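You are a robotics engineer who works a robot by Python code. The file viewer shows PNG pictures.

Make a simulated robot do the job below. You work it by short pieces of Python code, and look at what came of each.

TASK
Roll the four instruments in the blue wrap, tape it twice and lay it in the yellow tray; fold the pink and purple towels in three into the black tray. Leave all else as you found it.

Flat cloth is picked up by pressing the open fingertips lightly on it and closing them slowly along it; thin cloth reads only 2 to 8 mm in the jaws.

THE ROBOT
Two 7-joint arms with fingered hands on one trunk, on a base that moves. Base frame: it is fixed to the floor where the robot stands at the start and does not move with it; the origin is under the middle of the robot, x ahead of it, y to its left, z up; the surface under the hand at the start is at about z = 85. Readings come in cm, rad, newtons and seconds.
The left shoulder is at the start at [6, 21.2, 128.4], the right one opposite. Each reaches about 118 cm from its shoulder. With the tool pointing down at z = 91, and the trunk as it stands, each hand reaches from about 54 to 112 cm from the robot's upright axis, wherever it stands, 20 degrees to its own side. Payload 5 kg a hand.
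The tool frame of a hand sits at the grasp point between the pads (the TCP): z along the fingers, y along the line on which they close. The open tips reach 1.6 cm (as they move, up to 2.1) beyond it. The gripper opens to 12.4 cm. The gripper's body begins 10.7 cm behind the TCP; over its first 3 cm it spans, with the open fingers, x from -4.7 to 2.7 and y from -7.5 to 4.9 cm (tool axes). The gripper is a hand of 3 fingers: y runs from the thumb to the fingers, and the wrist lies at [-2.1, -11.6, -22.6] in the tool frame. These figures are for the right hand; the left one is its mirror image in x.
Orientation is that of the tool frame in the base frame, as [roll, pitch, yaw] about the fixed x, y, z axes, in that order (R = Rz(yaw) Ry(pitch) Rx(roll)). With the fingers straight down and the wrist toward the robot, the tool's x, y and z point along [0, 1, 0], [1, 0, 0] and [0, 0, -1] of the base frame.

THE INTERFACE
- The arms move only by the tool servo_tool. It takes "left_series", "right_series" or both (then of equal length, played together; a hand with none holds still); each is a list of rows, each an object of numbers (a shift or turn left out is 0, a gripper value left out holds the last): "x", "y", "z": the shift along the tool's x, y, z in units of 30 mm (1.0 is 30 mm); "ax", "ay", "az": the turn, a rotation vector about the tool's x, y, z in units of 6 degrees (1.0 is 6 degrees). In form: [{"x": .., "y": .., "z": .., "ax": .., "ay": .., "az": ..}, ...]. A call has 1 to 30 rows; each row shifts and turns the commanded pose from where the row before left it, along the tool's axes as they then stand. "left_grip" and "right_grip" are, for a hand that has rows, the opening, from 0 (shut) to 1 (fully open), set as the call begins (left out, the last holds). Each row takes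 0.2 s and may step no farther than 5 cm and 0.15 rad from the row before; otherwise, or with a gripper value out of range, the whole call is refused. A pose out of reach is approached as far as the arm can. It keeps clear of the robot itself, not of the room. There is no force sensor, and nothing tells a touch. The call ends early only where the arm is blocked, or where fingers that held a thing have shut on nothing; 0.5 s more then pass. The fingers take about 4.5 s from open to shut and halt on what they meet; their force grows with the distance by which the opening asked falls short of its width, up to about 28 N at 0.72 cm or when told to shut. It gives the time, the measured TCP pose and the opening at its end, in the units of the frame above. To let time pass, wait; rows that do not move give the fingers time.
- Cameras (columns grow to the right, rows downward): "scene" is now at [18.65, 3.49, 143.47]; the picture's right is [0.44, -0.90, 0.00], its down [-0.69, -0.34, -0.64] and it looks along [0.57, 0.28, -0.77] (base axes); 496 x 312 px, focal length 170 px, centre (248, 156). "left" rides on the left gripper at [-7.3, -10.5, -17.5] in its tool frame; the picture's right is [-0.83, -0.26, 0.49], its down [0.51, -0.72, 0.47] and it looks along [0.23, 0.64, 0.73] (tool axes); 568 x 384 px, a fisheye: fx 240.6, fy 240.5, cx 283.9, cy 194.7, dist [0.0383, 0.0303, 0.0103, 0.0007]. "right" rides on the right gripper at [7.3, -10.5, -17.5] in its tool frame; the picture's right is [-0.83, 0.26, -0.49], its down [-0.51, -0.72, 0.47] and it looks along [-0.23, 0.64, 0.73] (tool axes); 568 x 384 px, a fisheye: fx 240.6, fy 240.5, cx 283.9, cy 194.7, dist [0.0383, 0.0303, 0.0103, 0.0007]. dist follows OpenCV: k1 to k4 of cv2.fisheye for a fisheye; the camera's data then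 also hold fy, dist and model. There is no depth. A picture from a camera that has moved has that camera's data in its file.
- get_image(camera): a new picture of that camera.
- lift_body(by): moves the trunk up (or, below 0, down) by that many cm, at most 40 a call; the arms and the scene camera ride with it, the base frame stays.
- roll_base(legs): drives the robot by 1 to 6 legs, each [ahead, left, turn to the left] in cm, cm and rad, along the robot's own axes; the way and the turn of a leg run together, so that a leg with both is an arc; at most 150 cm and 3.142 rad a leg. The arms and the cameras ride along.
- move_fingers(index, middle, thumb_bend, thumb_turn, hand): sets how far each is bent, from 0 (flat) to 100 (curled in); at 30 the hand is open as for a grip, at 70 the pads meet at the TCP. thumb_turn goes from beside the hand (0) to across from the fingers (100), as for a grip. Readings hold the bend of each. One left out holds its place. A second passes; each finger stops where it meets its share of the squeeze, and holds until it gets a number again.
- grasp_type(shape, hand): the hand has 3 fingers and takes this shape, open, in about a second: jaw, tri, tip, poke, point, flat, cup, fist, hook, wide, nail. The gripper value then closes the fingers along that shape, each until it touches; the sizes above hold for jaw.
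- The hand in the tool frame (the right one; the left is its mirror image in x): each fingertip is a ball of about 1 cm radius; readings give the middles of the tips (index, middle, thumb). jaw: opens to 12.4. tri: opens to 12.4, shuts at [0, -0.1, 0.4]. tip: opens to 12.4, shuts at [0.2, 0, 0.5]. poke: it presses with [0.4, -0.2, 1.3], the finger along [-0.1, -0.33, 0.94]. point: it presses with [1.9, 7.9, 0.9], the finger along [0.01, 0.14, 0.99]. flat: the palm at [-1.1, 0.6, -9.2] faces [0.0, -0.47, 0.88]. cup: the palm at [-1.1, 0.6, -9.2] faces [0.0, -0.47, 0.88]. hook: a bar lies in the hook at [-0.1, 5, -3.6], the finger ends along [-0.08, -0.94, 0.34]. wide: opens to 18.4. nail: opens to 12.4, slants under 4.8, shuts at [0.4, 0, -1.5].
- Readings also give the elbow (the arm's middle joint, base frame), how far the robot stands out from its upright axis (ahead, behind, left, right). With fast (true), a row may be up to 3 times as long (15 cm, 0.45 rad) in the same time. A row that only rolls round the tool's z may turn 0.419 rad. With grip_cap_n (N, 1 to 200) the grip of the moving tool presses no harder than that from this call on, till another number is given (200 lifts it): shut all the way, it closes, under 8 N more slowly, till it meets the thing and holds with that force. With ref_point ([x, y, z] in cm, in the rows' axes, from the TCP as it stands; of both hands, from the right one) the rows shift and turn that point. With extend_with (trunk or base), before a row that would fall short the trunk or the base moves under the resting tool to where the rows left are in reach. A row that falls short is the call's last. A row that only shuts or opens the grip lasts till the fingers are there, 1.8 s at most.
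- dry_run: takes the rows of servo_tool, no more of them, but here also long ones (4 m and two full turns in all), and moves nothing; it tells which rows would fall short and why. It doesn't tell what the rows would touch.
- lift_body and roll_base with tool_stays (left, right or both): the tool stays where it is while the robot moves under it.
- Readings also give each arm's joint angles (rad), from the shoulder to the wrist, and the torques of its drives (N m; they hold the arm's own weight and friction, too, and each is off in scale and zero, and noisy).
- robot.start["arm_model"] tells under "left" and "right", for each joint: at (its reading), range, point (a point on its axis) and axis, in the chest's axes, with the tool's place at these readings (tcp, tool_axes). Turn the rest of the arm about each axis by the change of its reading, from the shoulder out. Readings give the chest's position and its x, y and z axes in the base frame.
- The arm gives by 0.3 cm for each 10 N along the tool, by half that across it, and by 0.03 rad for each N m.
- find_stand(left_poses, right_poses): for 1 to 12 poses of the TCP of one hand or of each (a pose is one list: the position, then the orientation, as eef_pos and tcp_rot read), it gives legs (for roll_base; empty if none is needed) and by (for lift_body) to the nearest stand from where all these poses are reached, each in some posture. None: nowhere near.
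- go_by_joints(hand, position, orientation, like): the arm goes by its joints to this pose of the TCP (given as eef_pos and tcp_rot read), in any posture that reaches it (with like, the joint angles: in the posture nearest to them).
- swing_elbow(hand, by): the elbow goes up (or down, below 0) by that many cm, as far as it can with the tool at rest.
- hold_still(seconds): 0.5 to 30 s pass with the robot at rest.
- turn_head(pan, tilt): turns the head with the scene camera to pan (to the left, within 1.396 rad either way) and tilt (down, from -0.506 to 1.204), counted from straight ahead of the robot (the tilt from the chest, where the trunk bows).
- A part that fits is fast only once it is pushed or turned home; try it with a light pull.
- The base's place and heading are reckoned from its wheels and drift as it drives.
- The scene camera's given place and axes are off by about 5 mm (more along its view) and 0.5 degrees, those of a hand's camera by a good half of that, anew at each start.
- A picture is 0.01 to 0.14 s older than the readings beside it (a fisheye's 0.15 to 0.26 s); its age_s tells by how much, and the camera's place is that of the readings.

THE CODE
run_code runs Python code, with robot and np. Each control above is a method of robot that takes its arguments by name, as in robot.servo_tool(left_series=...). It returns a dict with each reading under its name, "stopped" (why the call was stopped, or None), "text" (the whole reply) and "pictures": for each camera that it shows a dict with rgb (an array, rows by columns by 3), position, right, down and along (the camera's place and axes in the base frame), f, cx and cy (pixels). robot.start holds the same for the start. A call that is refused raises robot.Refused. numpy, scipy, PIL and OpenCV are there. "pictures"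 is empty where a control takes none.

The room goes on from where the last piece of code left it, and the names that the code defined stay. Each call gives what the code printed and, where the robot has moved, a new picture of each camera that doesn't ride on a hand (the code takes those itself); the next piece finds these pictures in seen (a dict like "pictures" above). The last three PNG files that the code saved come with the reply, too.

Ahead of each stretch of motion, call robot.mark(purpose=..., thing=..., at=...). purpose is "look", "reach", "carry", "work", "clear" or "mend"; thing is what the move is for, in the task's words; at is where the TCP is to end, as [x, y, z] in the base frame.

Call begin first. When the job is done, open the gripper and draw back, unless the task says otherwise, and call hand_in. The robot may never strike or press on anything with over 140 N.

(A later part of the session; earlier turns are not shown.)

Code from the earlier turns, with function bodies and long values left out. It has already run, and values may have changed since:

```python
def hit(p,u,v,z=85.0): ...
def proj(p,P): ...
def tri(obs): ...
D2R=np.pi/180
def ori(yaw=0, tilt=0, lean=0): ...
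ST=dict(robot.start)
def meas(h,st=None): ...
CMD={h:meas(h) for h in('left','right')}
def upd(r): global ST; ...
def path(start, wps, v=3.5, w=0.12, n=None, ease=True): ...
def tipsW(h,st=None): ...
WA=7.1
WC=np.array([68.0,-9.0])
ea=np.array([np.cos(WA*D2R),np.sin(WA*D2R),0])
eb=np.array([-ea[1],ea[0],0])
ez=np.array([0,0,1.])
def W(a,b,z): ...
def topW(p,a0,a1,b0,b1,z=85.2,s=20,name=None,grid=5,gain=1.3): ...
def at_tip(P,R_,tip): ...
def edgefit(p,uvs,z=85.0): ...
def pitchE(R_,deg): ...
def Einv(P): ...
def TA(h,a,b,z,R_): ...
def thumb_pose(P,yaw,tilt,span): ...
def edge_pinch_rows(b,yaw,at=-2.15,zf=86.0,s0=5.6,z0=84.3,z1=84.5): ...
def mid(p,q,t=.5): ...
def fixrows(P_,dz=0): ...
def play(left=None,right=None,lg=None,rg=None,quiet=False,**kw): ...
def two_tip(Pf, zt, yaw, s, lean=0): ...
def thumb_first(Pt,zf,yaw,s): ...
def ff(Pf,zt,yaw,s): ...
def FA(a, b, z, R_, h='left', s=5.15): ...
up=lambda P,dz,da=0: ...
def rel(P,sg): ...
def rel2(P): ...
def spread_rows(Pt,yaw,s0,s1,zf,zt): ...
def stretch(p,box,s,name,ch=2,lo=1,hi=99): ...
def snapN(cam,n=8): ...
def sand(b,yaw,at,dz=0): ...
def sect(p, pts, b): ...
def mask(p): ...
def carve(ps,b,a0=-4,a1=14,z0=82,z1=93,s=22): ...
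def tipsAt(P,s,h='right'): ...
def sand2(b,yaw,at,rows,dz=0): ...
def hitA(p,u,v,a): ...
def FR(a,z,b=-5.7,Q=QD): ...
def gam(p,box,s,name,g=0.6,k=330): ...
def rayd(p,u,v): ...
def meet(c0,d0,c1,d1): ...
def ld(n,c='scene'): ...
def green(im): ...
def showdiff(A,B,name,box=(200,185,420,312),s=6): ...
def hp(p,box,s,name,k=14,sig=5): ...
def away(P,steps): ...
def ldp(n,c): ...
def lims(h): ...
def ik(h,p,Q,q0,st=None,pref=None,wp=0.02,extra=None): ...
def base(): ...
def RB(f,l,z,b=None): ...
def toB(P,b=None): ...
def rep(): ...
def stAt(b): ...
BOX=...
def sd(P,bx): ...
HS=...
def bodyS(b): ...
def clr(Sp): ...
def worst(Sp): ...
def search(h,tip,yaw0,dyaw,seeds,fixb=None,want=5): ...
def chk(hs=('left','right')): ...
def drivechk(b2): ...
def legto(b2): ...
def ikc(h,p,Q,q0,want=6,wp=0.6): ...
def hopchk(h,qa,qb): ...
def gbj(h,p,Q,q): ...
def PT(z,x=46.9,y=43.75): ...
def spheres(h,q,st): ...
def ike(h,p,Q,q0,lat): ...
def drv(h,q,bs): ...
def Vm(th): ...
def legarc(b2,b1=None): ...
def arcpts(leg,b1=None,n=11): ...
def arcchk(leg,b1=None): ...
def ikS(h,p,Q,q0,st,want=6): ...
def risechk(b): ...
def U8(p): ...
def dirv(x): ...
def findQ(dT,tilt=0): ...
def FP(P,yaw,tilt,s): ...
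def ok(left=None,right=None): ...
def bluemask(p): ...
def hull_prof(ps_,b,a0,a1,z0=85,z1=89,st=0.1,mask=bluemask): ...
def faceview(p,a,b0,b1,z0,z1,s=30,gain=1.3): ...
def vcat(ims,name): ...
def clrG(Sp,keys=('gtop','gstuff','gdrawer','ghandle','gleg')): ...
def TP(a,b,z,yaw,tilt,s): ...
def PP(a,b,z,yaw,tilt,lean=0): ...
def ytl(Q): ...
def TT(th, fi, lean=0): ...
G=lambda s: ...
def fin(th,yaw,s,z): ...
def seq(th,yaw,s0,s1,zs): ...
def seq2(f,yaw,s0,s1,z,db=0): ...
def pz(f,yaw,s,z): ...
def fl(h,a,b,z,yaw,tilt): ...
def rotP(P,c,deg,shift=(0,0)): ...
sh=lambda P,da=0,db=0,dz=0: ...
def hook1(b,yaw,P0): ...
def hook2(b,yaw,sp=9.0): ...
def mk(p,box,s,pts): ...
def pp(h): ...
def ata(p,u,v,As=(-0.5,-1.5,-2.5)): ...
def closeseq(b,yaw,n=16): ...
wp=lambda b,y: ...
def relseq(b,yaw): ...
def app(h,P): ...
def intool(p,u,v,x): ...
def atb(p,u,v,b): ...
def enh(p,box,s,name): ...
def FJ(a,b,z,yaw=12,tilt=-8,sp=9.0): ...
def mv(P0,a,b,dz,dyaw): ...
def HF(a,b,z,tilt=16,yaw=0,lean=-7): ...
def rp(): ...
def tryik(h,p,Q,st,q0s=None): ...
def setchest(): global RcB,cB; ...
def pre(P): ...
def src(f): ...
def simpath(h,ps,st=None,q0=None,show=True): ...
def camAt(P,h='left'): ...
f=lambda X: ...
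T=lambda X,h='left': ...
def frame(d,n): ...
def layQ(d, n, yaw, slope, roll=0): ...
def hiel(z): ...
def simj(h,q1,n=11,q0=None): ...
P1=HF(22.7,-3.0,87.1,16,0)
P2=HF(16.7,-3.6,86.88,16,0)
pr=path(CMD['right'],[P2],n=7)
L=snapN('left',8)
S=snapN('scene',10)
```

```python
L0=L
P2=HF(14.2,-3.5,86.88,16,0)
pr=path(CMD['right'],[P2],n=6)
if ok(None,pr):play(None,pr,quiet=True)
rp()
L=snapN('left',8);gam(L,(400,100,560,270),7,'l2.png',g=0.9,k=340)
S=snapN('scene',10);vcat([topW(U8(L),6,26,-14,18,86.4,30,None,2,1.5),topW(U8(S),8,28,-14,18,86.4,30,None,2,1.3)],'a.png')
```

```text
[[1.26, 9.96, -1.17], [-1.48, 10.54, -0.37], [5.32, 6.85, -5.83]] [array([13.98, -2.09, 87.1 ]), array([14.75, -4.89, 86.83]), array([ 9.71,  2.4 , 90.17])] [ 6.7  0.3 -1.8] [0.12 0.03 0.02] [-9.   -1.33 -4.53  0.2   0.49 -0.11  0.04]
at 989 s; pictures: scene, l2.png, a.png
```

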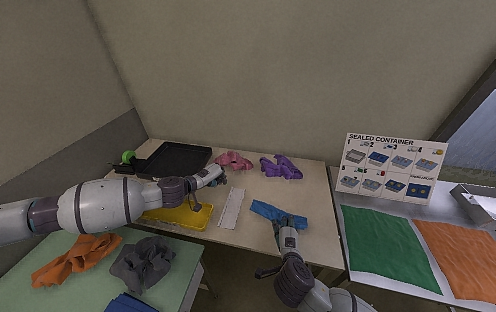

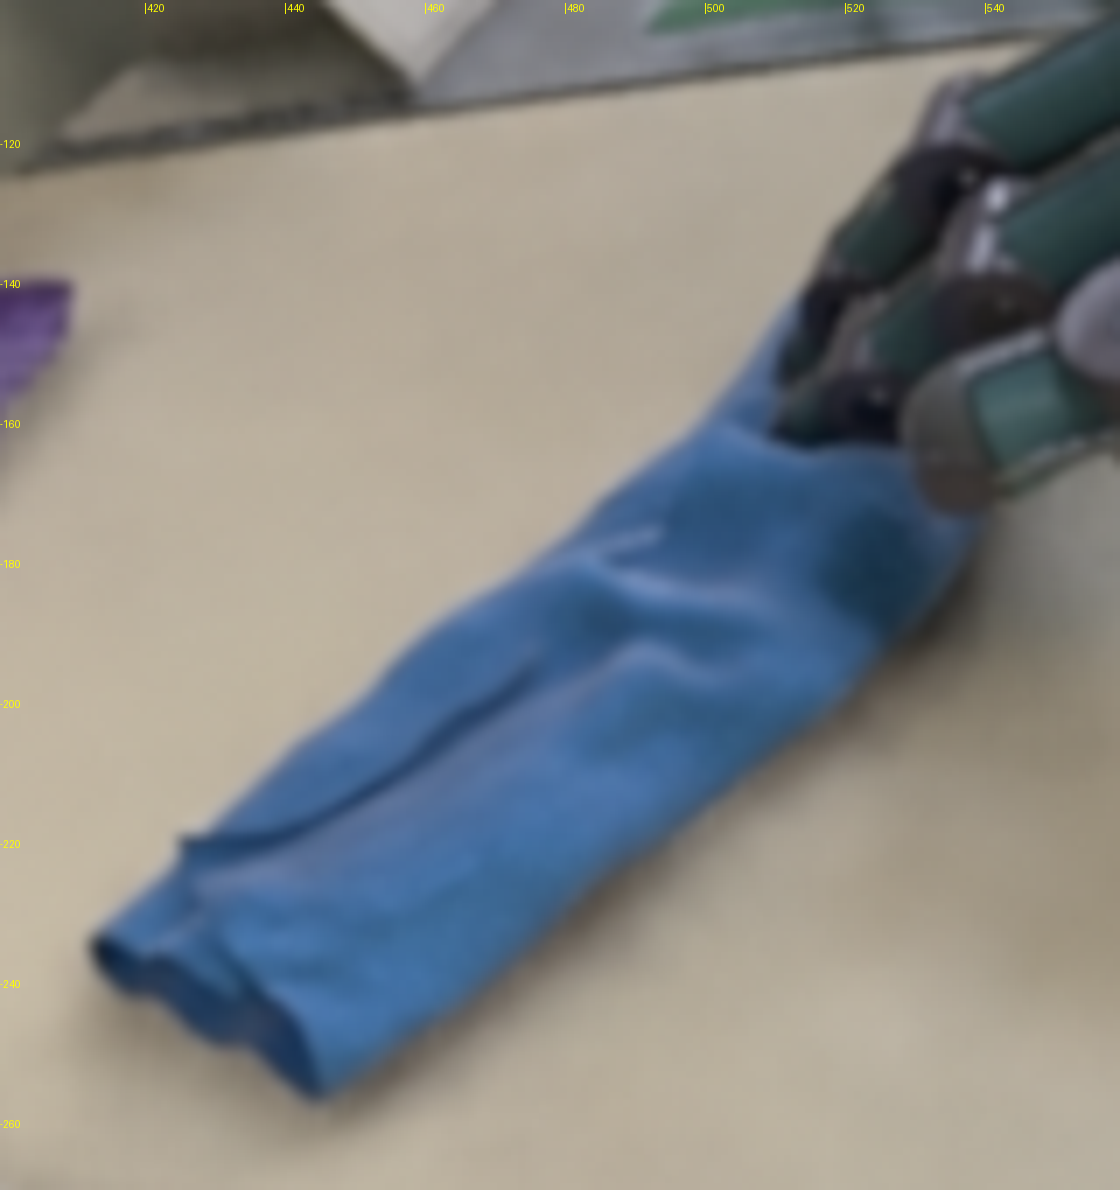

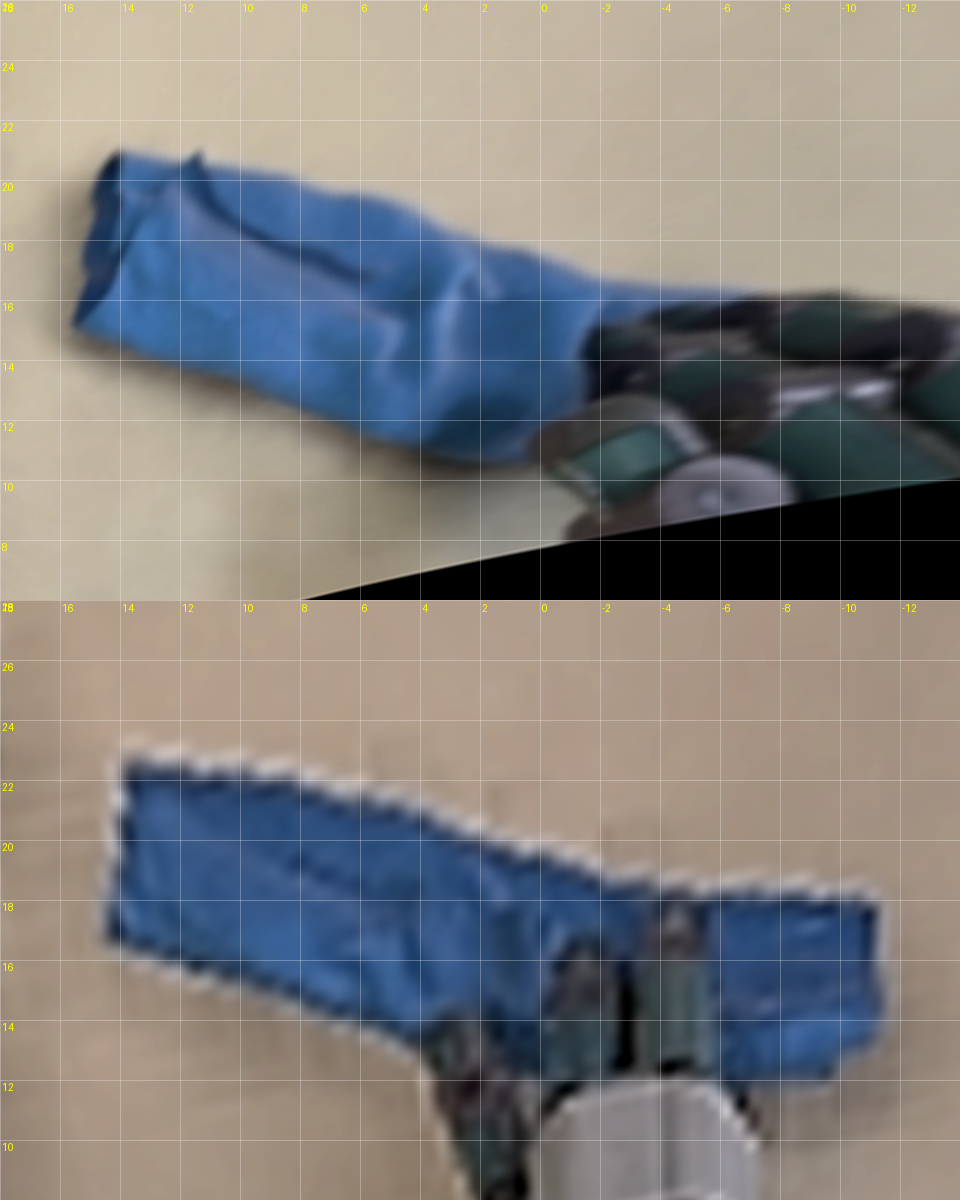

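```python
dS,nS=np.array([0.3,-0.9,4.6]),np.cross([0.3,-0.9,4.6],[1.78,1.54,0.26]);print(nS/np.linalg.norm(nS))
endS=np.array([0.55,-1.2,4.73])
yaw=-17;u_=np.array([np.cos(yaw*D2R),np.sin(yaw*D2R)]);seam=np.array([17.5,7.9])
POKE=np.array([0.4,-0.2,1.3])
def layP(slope,dz=0,far=2.6,yw=None,roll=0):
    Q=layQ(dS,nS,yaw if yw is None else yw,slope,roll);e=seam+far*u_
    return at_tip(W(e[0],e[1],86.25+dz),Q,endS)
def pokeP(s,z,yw=78,tl=22,ln=15,lat=0):
    e=seam+s*u_+lat*np.array([-u_[1],u_[0]]);return at_tip(W(e[0],e[1],z),ori(WA+yw,tl,ln),POKE)
for slope in (30,35,40,45):
  for roll in (0,12):
    p,Q=layP(slope,roll=roll)
    q,e,a,pts=ik('left',p,Q,np.array(ST['left_joint angles']),extra=hiel(112));Sp,_,_=spheres('left',q,ST)
    print(slope,roll,f(p),[float(x) for x in ytl(Q)],q.round(2),round(e,2),'elbow',pts[3].round(),'wrist',f(pts[5]),clrG(Sp),worst(Sp))
P=pokeP(1.4,86.1);print(tryik('right',*P,ST))
```

```text
[-0.65827743  0.72952035  0.18566338]
30 0 [16.1   8.33 89.01] [3.1, 65.7, -37.0] [ 1.14  0.32 -2.22  1.8  -0.82 -1.93  2.75] 0.0 elbow [ 38.  37. 112.] wrist [-9.23  7.92 86.72] (8.0, 'gstuff', 7) (-3.8, 'top', 11)
30 12 [16.08  8.26 89.  ] [-4.8, 69.1, -27.0] [ 1.13  0.38 -2.22  1.79 -0.99 -1.81  2.6 ] 0.0 elbow [ 37.  39. 112.] wrist [-8.99 10.99 85.57] (5.7, 'gstuff', 7) (-4.1, 'top', 17)
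35 0 [16.35  8.25 89.35] [6.4, 59.9, -35.2] [ 1.13  0.36 -2.16  1.86 -0.79 -1.86  2.66] 0.0 elbow [ 37.  38. 112.] wrist [-9.09  7.87 89.17] (8.5, 'gstuff', 7) (-3.2, 'top', 11)
35 12 [16.32  8.18 89.35] [-2.4, 63.6, -25.9] [ 1.11  0.42 -2.15  1.85 -0.95 -1.73  2.52] 0.0 elbow [ 35.  41. 112.] wrist [-8.94 10.98 88.09] (6.4, 'gstuff', 7) (-3.9, 'top', 11)
40 0 [16.62  8.17 89.67] [9.5, 54.5, -33.0] [ 1.12  0.4  -2.1   1.9  -0.74 -1.8   2.57] 0.0 elbow [ 36.  40. 112.] wrist [-8.75  7.77 91.6 ] (9.3, 'gstuff', 7) (-1.6, 'top', 11)
40 12 [16.59  8.1  89.67] [-0.1, 58.3, -24.5] [ 1.1   0.46 -2.09  1.9  -0.9  -1.65  2.44] 0.0 elbow [ 34.  42. 112.] wrist [-8.68 10.9  90.59] (7.3, 'gstuff', 7) (-2.3, 'top', 11)
45 0 [16.92  8.08 89.97] [12.3, 49.2, -30.7] [ 1.11  0.42 -2.04  1.95 -0.68 -1.75  2.49] 0.0 elbow [ 36.  40. 112.] wrist [-8.2   7.6  93.99] (10.2, 'gstuff', 7) (-0.4, 'top', 14)
45 12 [16.89  8.01 89.96] [2.0, 53.1, -23.0] [ 1.09  0.49 -2.02  1.95 -0.83 -1.58  2.35] 0.0 elbow [ 33.  43. 112.] wrist [-8.21 10.76 93.06] (8.4, 'gstuff', 7) (-0.8, 'top', 14)
(array([ 0.29,  0.3 , -0.13,  1.73,  1.26, -1.35, -0.79]), np.float64(0.0), 0.0, array([ 36., -37.,  93.]))
at 989 s; pictures: none, as the robot has not moved
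```

```python
RW=np.c_[ea,eb,ez];OW=np.r_[WC,0]
BX={'table':(OW,RW,np.array([-0.8,-24,82.6]),np.array([60,100,85.])),
    'rack':(OW,RW,np.array([5,19,85]),np.array([28,27.5,86.7])),
    'ytray':(OW,RW,np.array([1.5,31,85]),np.array([16.5,66,89.])),
    'wall':(OW,RW,np.array([59,-200,0]),np.array([80,200,250.])),
    'lwall':(OW,RW,np.array([-200,100,0]),np.array([80,130,250.])),
    'sign':(OW,RW,np.array([33,-62,84]),np.array([50,-24,112.])),
    'ntab':(OW,RW,np.array([-1,-120,80]),np.array([60,-25,85.])),
    'gstuff':BOX['gstuff'],'gtop':BOX['gtop']}
def clrX(Sp,skip=()):
    return min((round(float((sd(Sp[:,:3],B)-Sp[:,3]).min()),1),k,int((sd(Sp[:,:3],B)-Sp[:,3]).argmin())) for k,B in BX.items() if k not in skip)
print(HS)
PLl=layP(40,roll=10);PRp=pokeP(1.4,86.1)
q,e,a,pts=ik('left',*PLl,np.array(ST['left_joint angles']),extra=hiel(112));SpL,_,_=spheres('left',q,ST);print(clrX(SpL))
qr=tryik('right',*PRp,ST)[0];SpR,_,_=spheres('right',qr,ST);print(clrX(SpR[:12]))
d=np.linalg.norm(SpL[:,None,:3]-SpR[None,:,:3],axis=2)-SpL[:,None,3]-SpR[None,:,3];print(d.min(),np.unravel_index(d.argmin(),d.shape))
PRh=pokeP(3.0,90.5,lat=-2.0)
pr=path(CMD['right'],[HF(14.6,-3.5,89.5,16,0),(W(14,-4,93),ori(WA+30,18)),PRh],v=3.5)
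pl=path(CMD['left'],[(W(16,14,95),layQ(dS,nS,-25,48,18)),layP(40,dz=2.0,roll=10)],n=len(pr))
print(len(pr),ok(pl,pr))
print(ok(pl+[PLl]*3,pr+[PRh,pokeP(1.6,88),PRp]))
```

```text
[[  0.    0.   -2.5   2.5]
 [  0.3   3.   -6.5   3.2]
 [  0.   -4.5  -6.    2.8]
 [ -1.    0.5 -11.5   4.6]
 [ -1.   -5.  -12.    4. ]
 [ -1.5  -6.  -16.    4.5]
 [  7.3 -10.5 -17.5   3.3]
 [  4.  -10.  -19.    3. ]]
(1.1, 'table', 11)
(5.3, 'table', 6)
1.1272158714765625 (np.int64(12), np.int64(12))
16 True
True
at 989 s; pictures: scene
```

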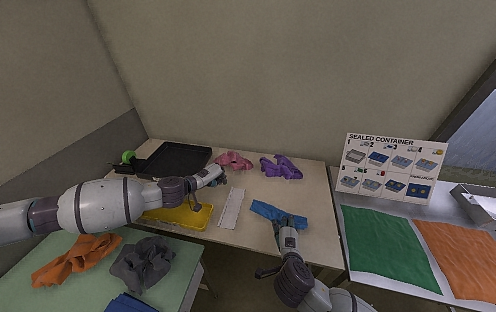

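```python
PLh=layP(45,dz=2.0,roll=10)
pr1=path(CMD['right'],[HF(14.8,-3.6,89.5,16,0),(W(13,-6,93),ori(WA+25,16))],n=8)
pr2=path(pr1[-1],[PRh],n=10)
plA=path(CMD['left'],[(W(17,16,95.5),layQ(dS,nS,-25,50,20)),PLh],n=18)
simpath('left',plA)
if ok(plA,pr1+pr2):
    robot.mark(purpose='carry',thing='tape',at=[float(x) for x in PLh[0]])
    play(plA[:8],pr1,quiet=True)
    upd(robot.grasp_type(shape='poke',hand='right'))
    play(plA[8:],pr2)
L=snapN('left',10);R_=snapN('right',10)
gam(L,(220,170,420,330),6,'l2.png',g=0.8,k=340);gam(R_,(100,110,380,340),4,'r2.png',g=0.8,k=340)
for h in('left','right'):print(clrX(spheres(h,np.array(ST[h+'_joint angles']),ST)[0][:12]))
```

```text
left max e 0.0 max a 0.0 min clr (3.0, 'gstuff', 6) end q [ 0.46  0.53 -1.27  1.99 -1.07 -1.13  1.98] elbow [14.0, 38.0, 98.0]
STOPPED stopped in row 1 (right hand): the held thing left the tool; the commanded pose is now the measured one
left t 993.2 pos [66.1  14.68 96.08] err [-0.89 10.5   4.12] rot err [ 11.6   6.6 -19.2] w 0.0 tips [[-0.61, -0.51, 0.23], [1.33, -0.26, -7.04], [1.12, -0.05, 0.1]] 
   q [0.681, 0.904, -1.283, 2.133, -0.766, -0.71, 1.862] tau [22.4, 12.79, 13.74, 10.93, -1.03, -0.16, 0.33] elbow [11.71, 51.79, 111.08] bend [72.0, 100.0, 70.0, 100.0]
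right t 993.2 pos [65.34 -9.72 92.96] err [ -5.59 -11.05   1.33] rot err [-12.7  -9.9 -49.8] w 0.0 tips [[0.44, 0.07, 0.42], [-1.19, -0.44, -5.72], [0.81, -0.43, -5.02]] 
   q [0.131, 0.99, -0.562, 2.367, 0.154, -0.96, 0.86] tau [15.49, 16.21, 11.98, 14.91, -1.2, 0.82, 0.32] elbow [37.2, -63.09, 109.99] bend [71.0, 93.0, 100.0, 100.0]
(8.5, 'ytray', 11)
(17.6, 'table', 11)
at 993 s; pictures: scene, l2.png, r2.png
```

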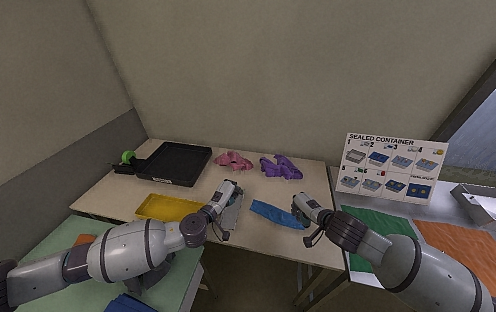

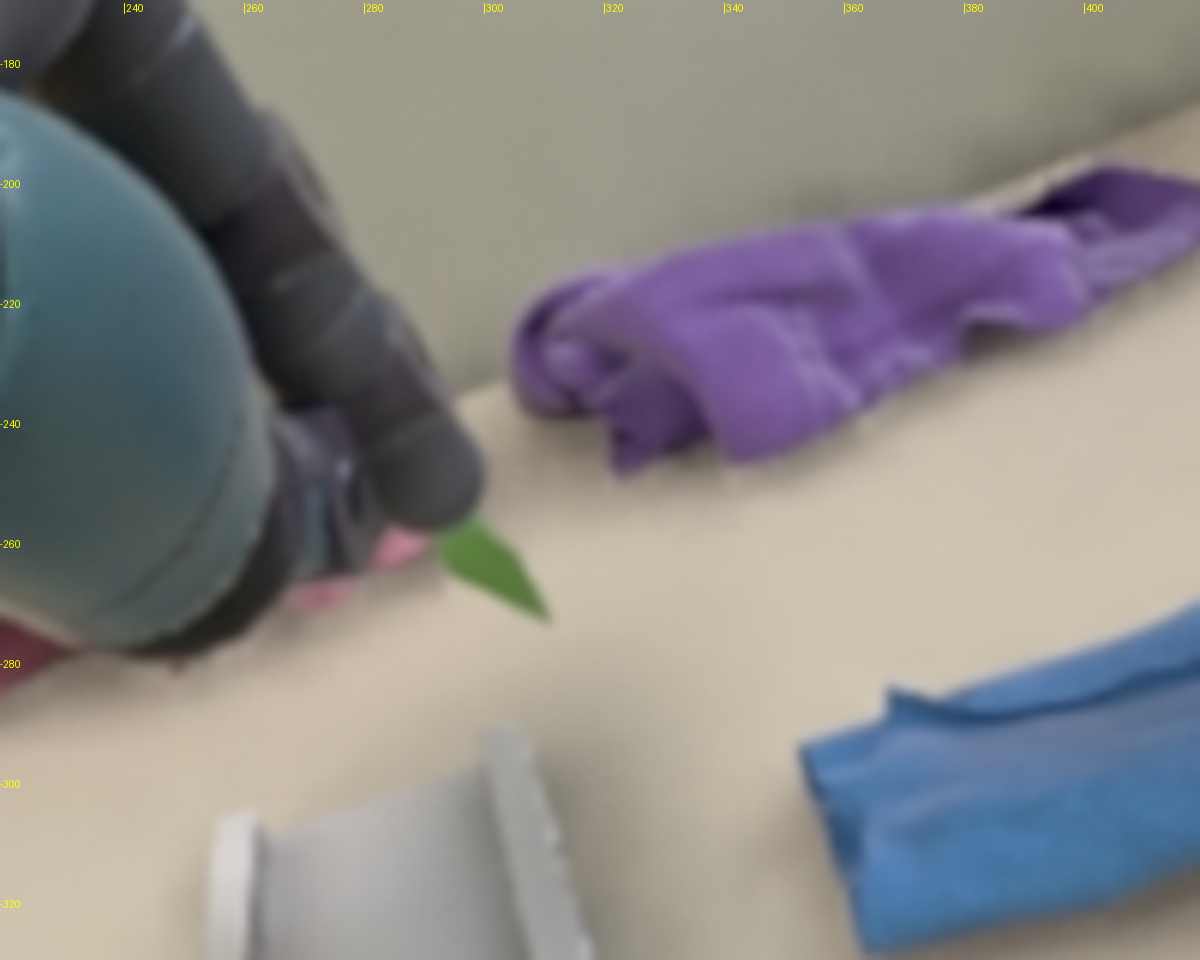

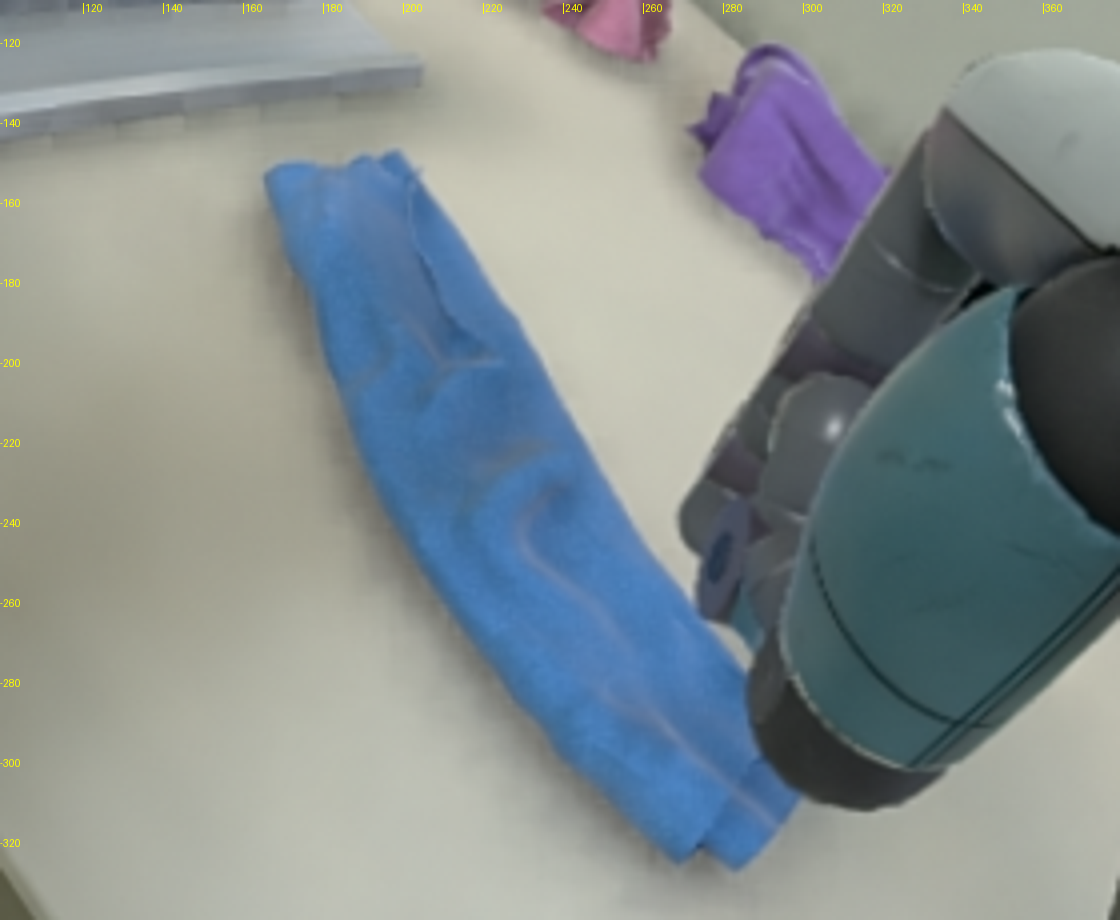

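```python
vcat([topW(U8(R_),6,24,-14,18,86.4,34,None,2,1.3),topW(U8(L),6,24,-14,18,86.4,34,None,2,1.5)],'a.png')
for nm,o in dict(seamL=[(R_,204.5,152),(L,367.5,284)],cornerL=[(R_,165.5,153),(L,364,327)],farL=[(R_,199,147.5),(L,353,294)]).items():
    X,r=tri(o);print(nm,f(X),r)
enh(R_,(160,140,300,330),6,'b.png')
u,v=proj(R_,meas('left')[0]);print(u,v)
gam(R_,(max(0,int(u)-40),max(0,int(v)-35),int(u)+60,int(v)+55),10,'r1.png',g=0.7,k=320)
```

```text
seamL [19.86 11.53 87.63] [0.23 0.23]
cornerL [15.21 14.09 86.22] [0.26 0.26]
farL [20.5  13.33 86.82] [0.29 0.29]
184.1991083635569 73.08373270489588
at 993 s; pictures: a.png, b.png, r1.png
```

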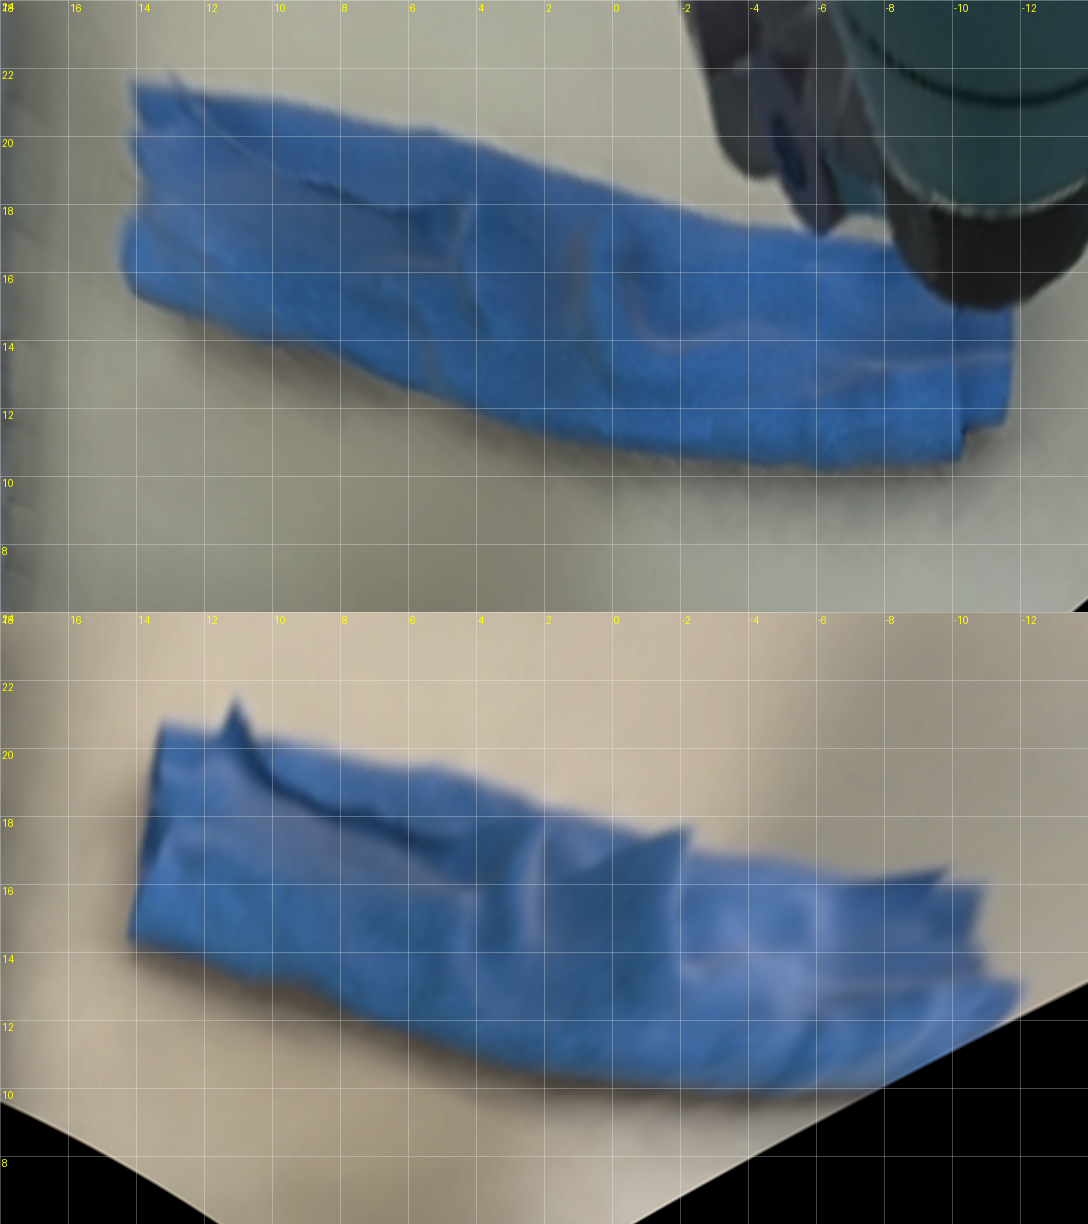

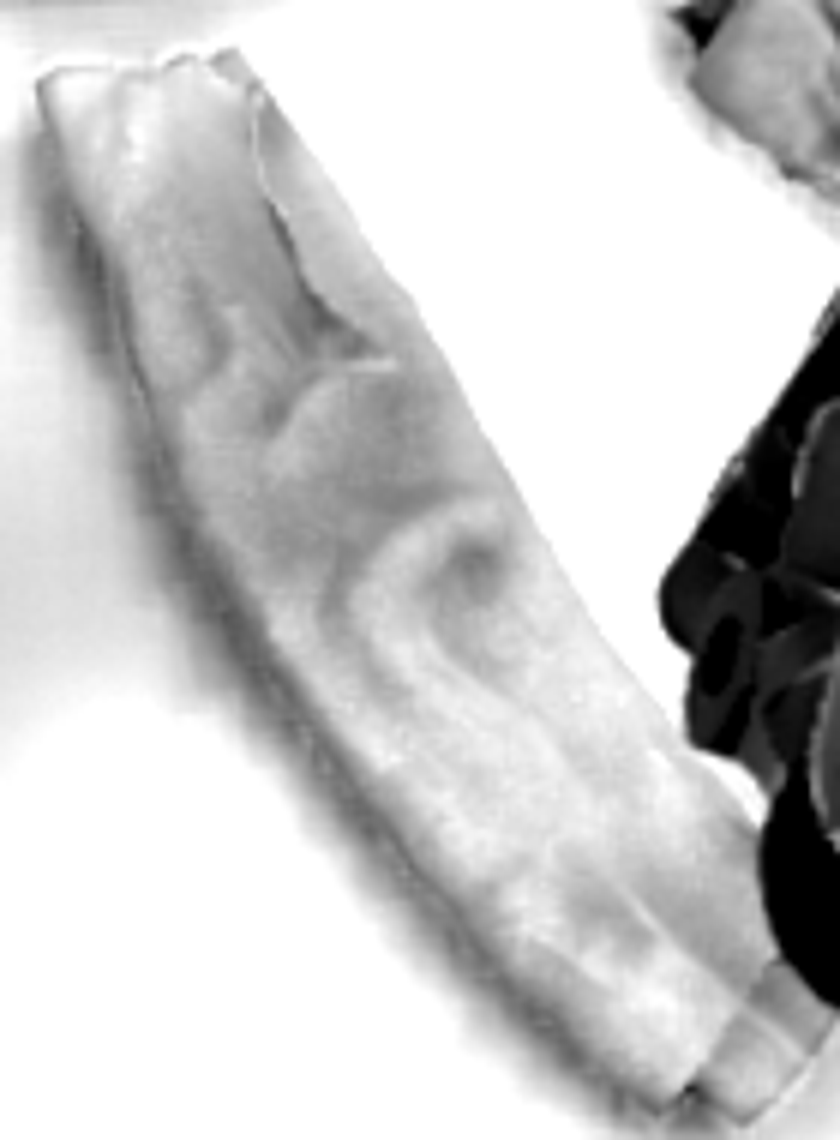

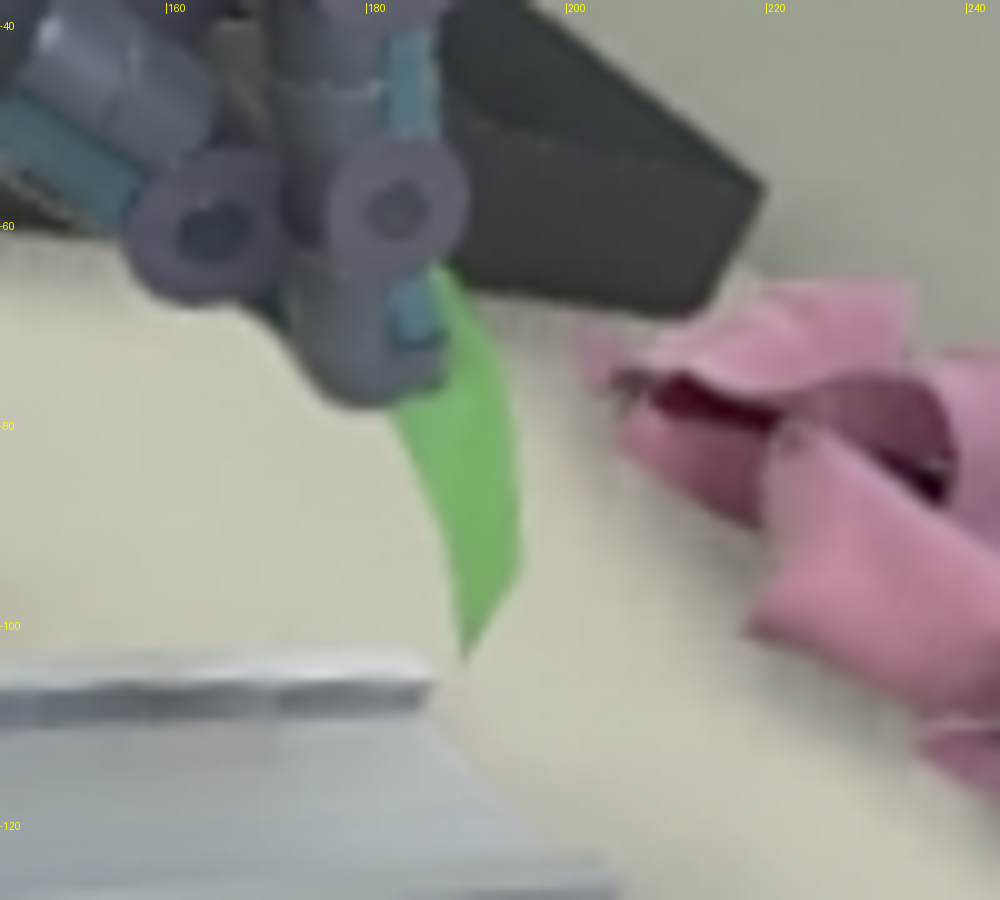

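```python
c1=T(tri([(L,311,273.3),(R_,189.7,104)])[0]);c2=T(tri([(L,293,264.5),(R_,195.6,94.5)])[0]);print(c1,c2,np.linalg.norm(c1-c2))
endS=(c1+c2)/2;dS=endS-np.array([0.25,-0.3,0.15]);nS=np.cross(dS,c2-c1);print(endS,nS/np.linalg.norm(nS))
seam=np.array([17.6,7.6]);yaw=-16;u_=np.array([np.cos(yaw*D2R),np.sin(yaw*D2R)])
for slope,roll in((45,10),(45,20),(50,15),(40,15)):
    P=layP(slope,roll=roll,far=2.5)
    q,e,a,pts=ik('left',*P,np.array(ST['left_joint angles']),extra=hiel(113));Sp,_,_=spheres('left',q,ST)
    print(slope,roll,f(P[0]),[float(x) for x in ytl(P[1])],q.round(2),round(e,2),'elbow',pts[3].round(),'wrist',f(pts[5]),clrG(Sp),clrX(Sp[:12]),clrX(Sp[12:]))
```

```text
[-0.19 -1.77  4.37] [1.43 0.03 4.58] 2.430740627874558
[ 0.62  -0.87   4.475] [-0.74354996  0.65175262  0.14950578]
45 10 [17.13  7.72 89.75] [9.7, 47.3, -29.7] [ 1.13  0.44 -2.05  1.97 -0.66 -1.67  2.48] 0.0 elbow [ 36.  41. 113.] wrist [-7.83  8.76 94.6 ] (10.4, 'gstuff', 7) (3.8, 'table', 11) (2.6, 'table', 2)
45 20 [17.11  7.66 89.74] [1.3, 50.2, -23.2] [ 1.12  0.5  -2.03  1.97 -0.77 -1.54  2.36] 0.0 elbow [ 34.  43. 113.] wrist [-7.72 11.24 94.02] (9.1, 'gstuff', 7) (3.4, 'table', 11) (2.3, 'table', 2)
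50 15 [17.42  7.61 89.99] [7.6, 43.7, -24.6] [ 1.12  0.49 -1.98  2.   -0.63 -1.56  2.33] 0.0 elbow [ 34.  43. 113.] wrist [-7.04  9.77 96.64] (10.8, 'gstuff', 7) (5.4, 'table', 11) (3.3, 'table', 2)
40 15 [16.84  7.77 89.47] [3.0, 54.1, -28.2] [ 1.14  0.44 -2.11  1.92 -0.79 -1.67  2.5 ] 0.0 elbow [ 36.  41. 113.] wrist [-8.38 10.15 91.83] (8.6, 'gstuff', 7) (1.7, 'table', 11) (1.6, 'table', 2)
at 993 s; pictures: none, as the robot has not moved
```

```python
PLh=layP(43,dz=1.8,roll=14,far=2.5)
qH,e,a,pts=ik('left',*PLh,np.array(ST['left_joint angles']),extra=hiel(114))
q0=np.array(ST['left_joint angles']);mn=[]
for s in np.linspace(0,1,11):
    Sp,t,Rt=spheres('left',q0+(qH-q0)*s,ST);mn.append(clrX(Sp))
print(min(mn),qH.round(2))
if min(mn)[0]>2:
    robot.mark(purpose='carry',thing='tape',at=[float(x) for x in PLh[0]])
    gbj('left',PLh[0],PLh[1],qH)
    PRh=pokeP(3.4,89.5,lat=-2.2)
    pr=path(CMD['right'],[(W(18,-1,92),ori(WA+55,20,8)),PRh],v=3)
    if ok(None,pr):
        robot.mark(purpose='reach',thing='tape',at=[float(x) for x in PRh[0]])
        play(None,pr)
L=snapN('left',10);R_=snapN('right',10)
gam(L,(240,190,400,330),7,'l2.png',g=0.8,k=340);gam(R_,(170,150,330,310),7,'r2.png',g=0.8,k=340)
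```

```text
(3.9, 'table', 14) [ 1.16  0.46 -2.07  1.99 -0.72 -1.66  2.44]
None t 995.4 dq [-0.01  0.01  0.01 -0.   -0.01  0.01 -0.01] pos [67.11, 3.89, 91.43]
right t 997.9 pos [71.51  0.89 90.65] err [0.04 0.06 0.02] rot err [ 0.1 -0.2 -0. ] w 0.0 tips [[0.52, 0.12, 0.42], [-1.19, -0.44, -5.72], [0.84, -0.43, -5.03]] 
   q [0.791, 0.937, -1.059, 1.751, 1.943, -0.651, -0.805] tau [32.5, 12.22, 16.29, 11.79, 1.09, 0.6, 0.29] elbow [52.6, -55.2, 114.79] bend [71.0, 93.0, 100.0, 100.0]
at 998 s; pictures: scene, l2.png, r2.png
```

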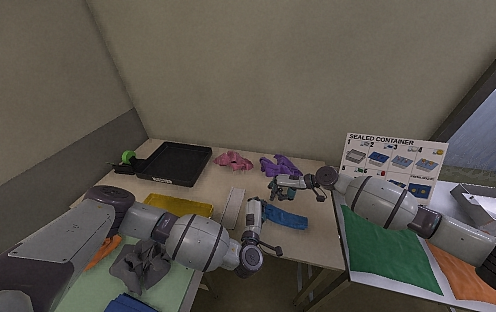

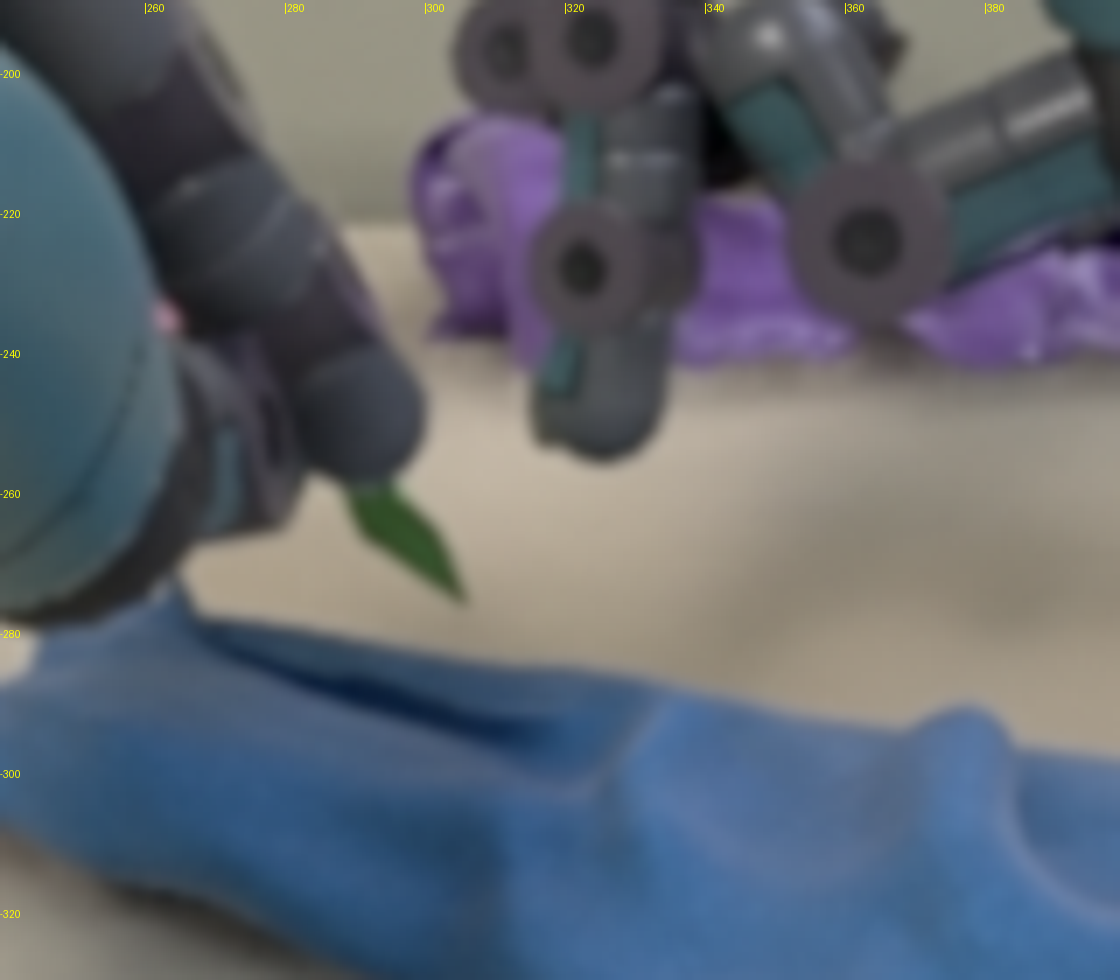

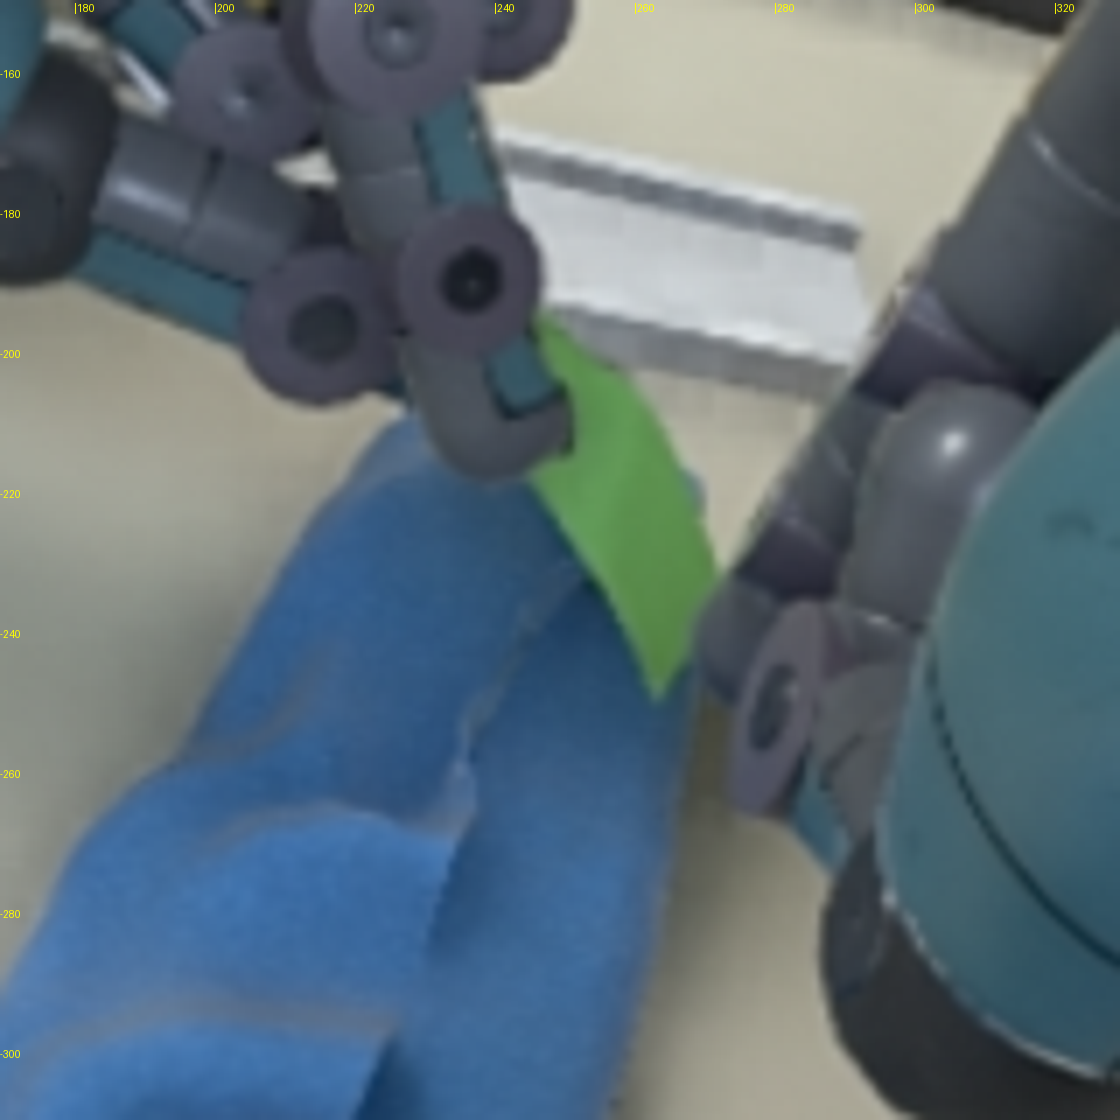

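```python
print('tip check',proj(L,tipsW('right')[0]),proj(R_,tipsW('left')[0]))
for nm,o in dict(c1=[(L,306,276),(R_,263,249.7)],c2=[(L,290,265),(R_,272,232)],rtip=[(L,325,246),(R_,279,240)],ltip=[(L,290.5,249),(R_,239,208)],ridge=[(L,335,288.5),(R_,236,266)],ridge2=[(L,378,290.5),(R_,225,296)]).items():
    X,r=tri(o);print(nm,f(X),r)
print([f(t) for t in tipsW('left')],f(tipsW('right')[0]))
for z in(86.0,86.5,87):print(z,[f(hit(R_,u,v,z)).tolist() for u,v in[(246,237),(237,252),(269,250),(267,262),(264,280)]])
topW(U8(R_),8,26,-14,18,86.3,34,'a.png',2,1.3);gam(R_,(110,200,300,384),6,'b.png',0.9,340)
```

```text
tip check [323.14173194 243.14622539] [244.16158265 212.51682772]
c1 [19.84  6.42 87.15] [0.14 0.14]
c2 [20.75  8.39 88.  ] [0.21 0.21]
rtip [20.23  4.47 90.41] [0.25 0.25]
ltip [16.33  6.87 91.35] [0.26 0.26]
ridge [16.86  3.22 87.51] [0.29 0.29]
ridge2 [15.87 -0.42 87.9 ] [0.32 0.32]
[array([16.92,  6.91, 91.25]), array([11.13, 10.36, 94.59]), array([16.92,  8.66, 90.8 ])] [20.42  4.54 90.45]
86.0 [[18.42, 9.44, 86.0], [17.38, 6.85, 86.0], [21.04, 7.89, 86.0], [20.63, 6.02, 86.0], [20.09, 3.54, 86.0]]
86.5 [[18.29, 8.88, 86.5], [17.28, 6.37, 86.5], [20.84, 7.37, 86.5], [20.44, 5.56, 86.5], [19.91, 3.15, 86.5]]
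87 [[18.16, 8.33, 87.0], [17.18, 5.88, 87.0], [20.64, 6.86, 87.0], [20.25, 5.09, 87.0], [19.74, 2.75, 87.0]]
at 998 s; pictures: a.png, b.png
```

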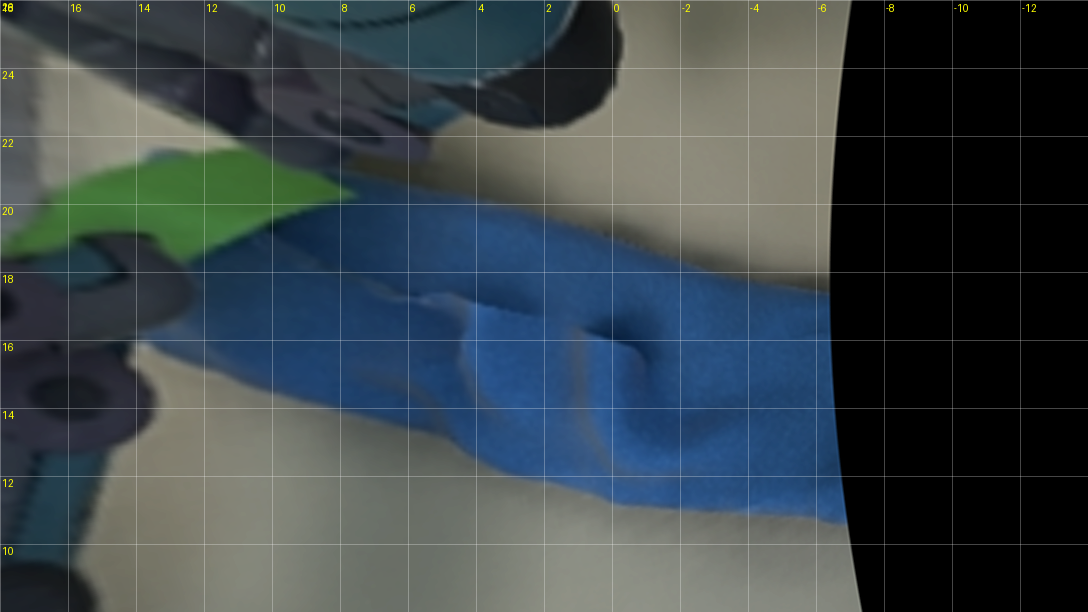

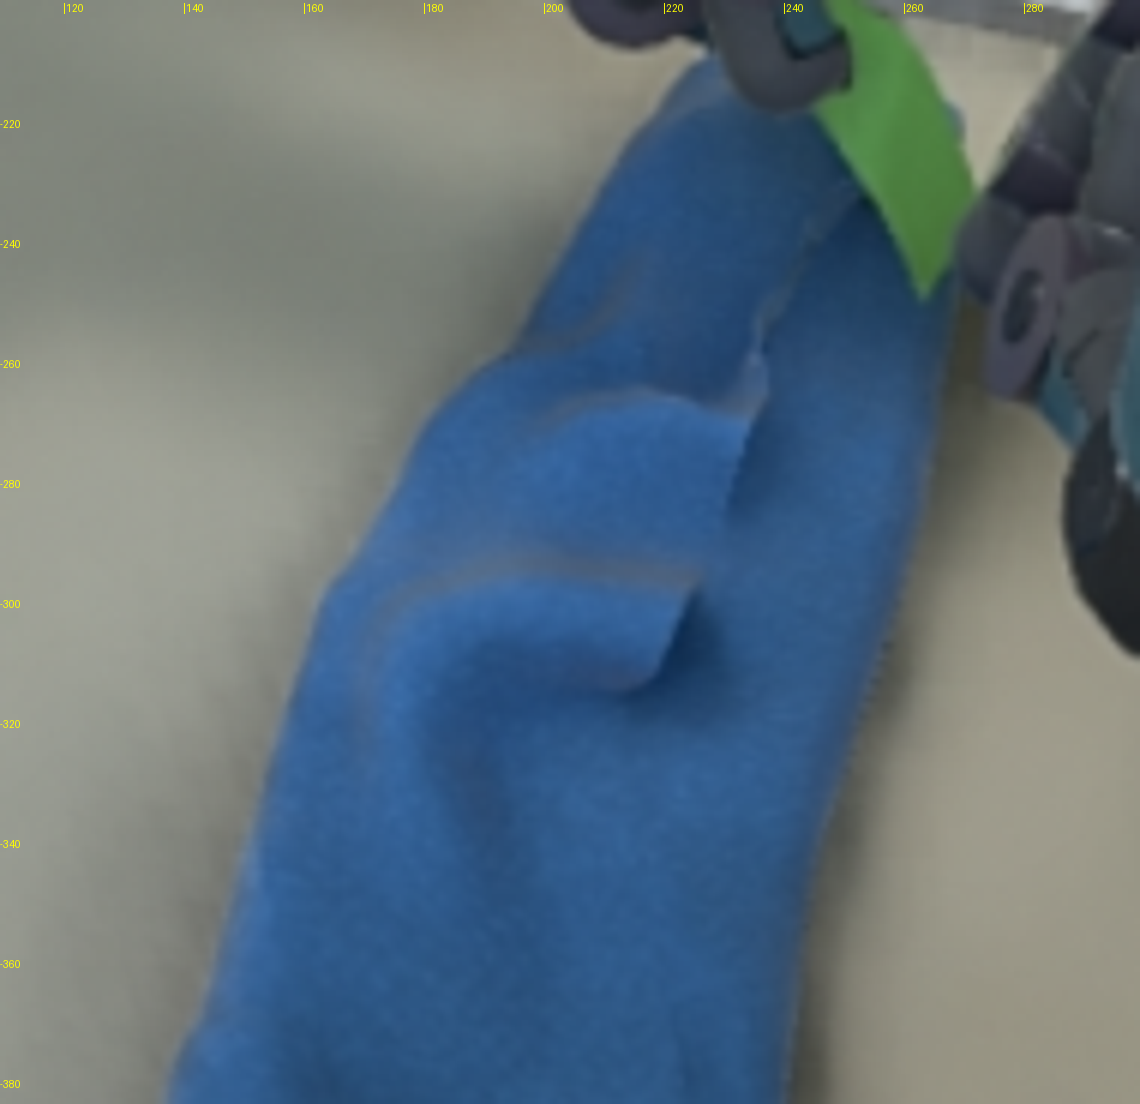

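```python
s0=dict(ST)
P0=CMD['left'];bk=-(u_[0]*ea+u_[1]*eb)
pl=path(P0,[(P0[0]-1.4*ez+0.1*bk,P0[1]),(P0[0]-2.6*ez+0.6*bk,P0[1])],n=6)
def pk(a,b,z,yw=78,tl=22,ln=15): return at_tip(W(a,b,z),ori(WA+yw,tl,ln),POKE)
pr=path(CMD['right'],[pk(20.0,6.8,88.8)],n=6)
if ok(pl,pr):
    robot.mark(purpose='work',thing='tape',at=[float(x) for x in pl[-1][0]])
    play(pl,pr,quiet=True)
L=snapN('left',10);R_=snapN('right',10)
gam(L,(240,190,400,330),7,'l2.png',g=0.8,k=340);gam(R_,(190,170,330,310),8,'r2.png',g=0.8,k=340)
```

```text
at 999 s; pictures: scene, l2.png, r2.png
```

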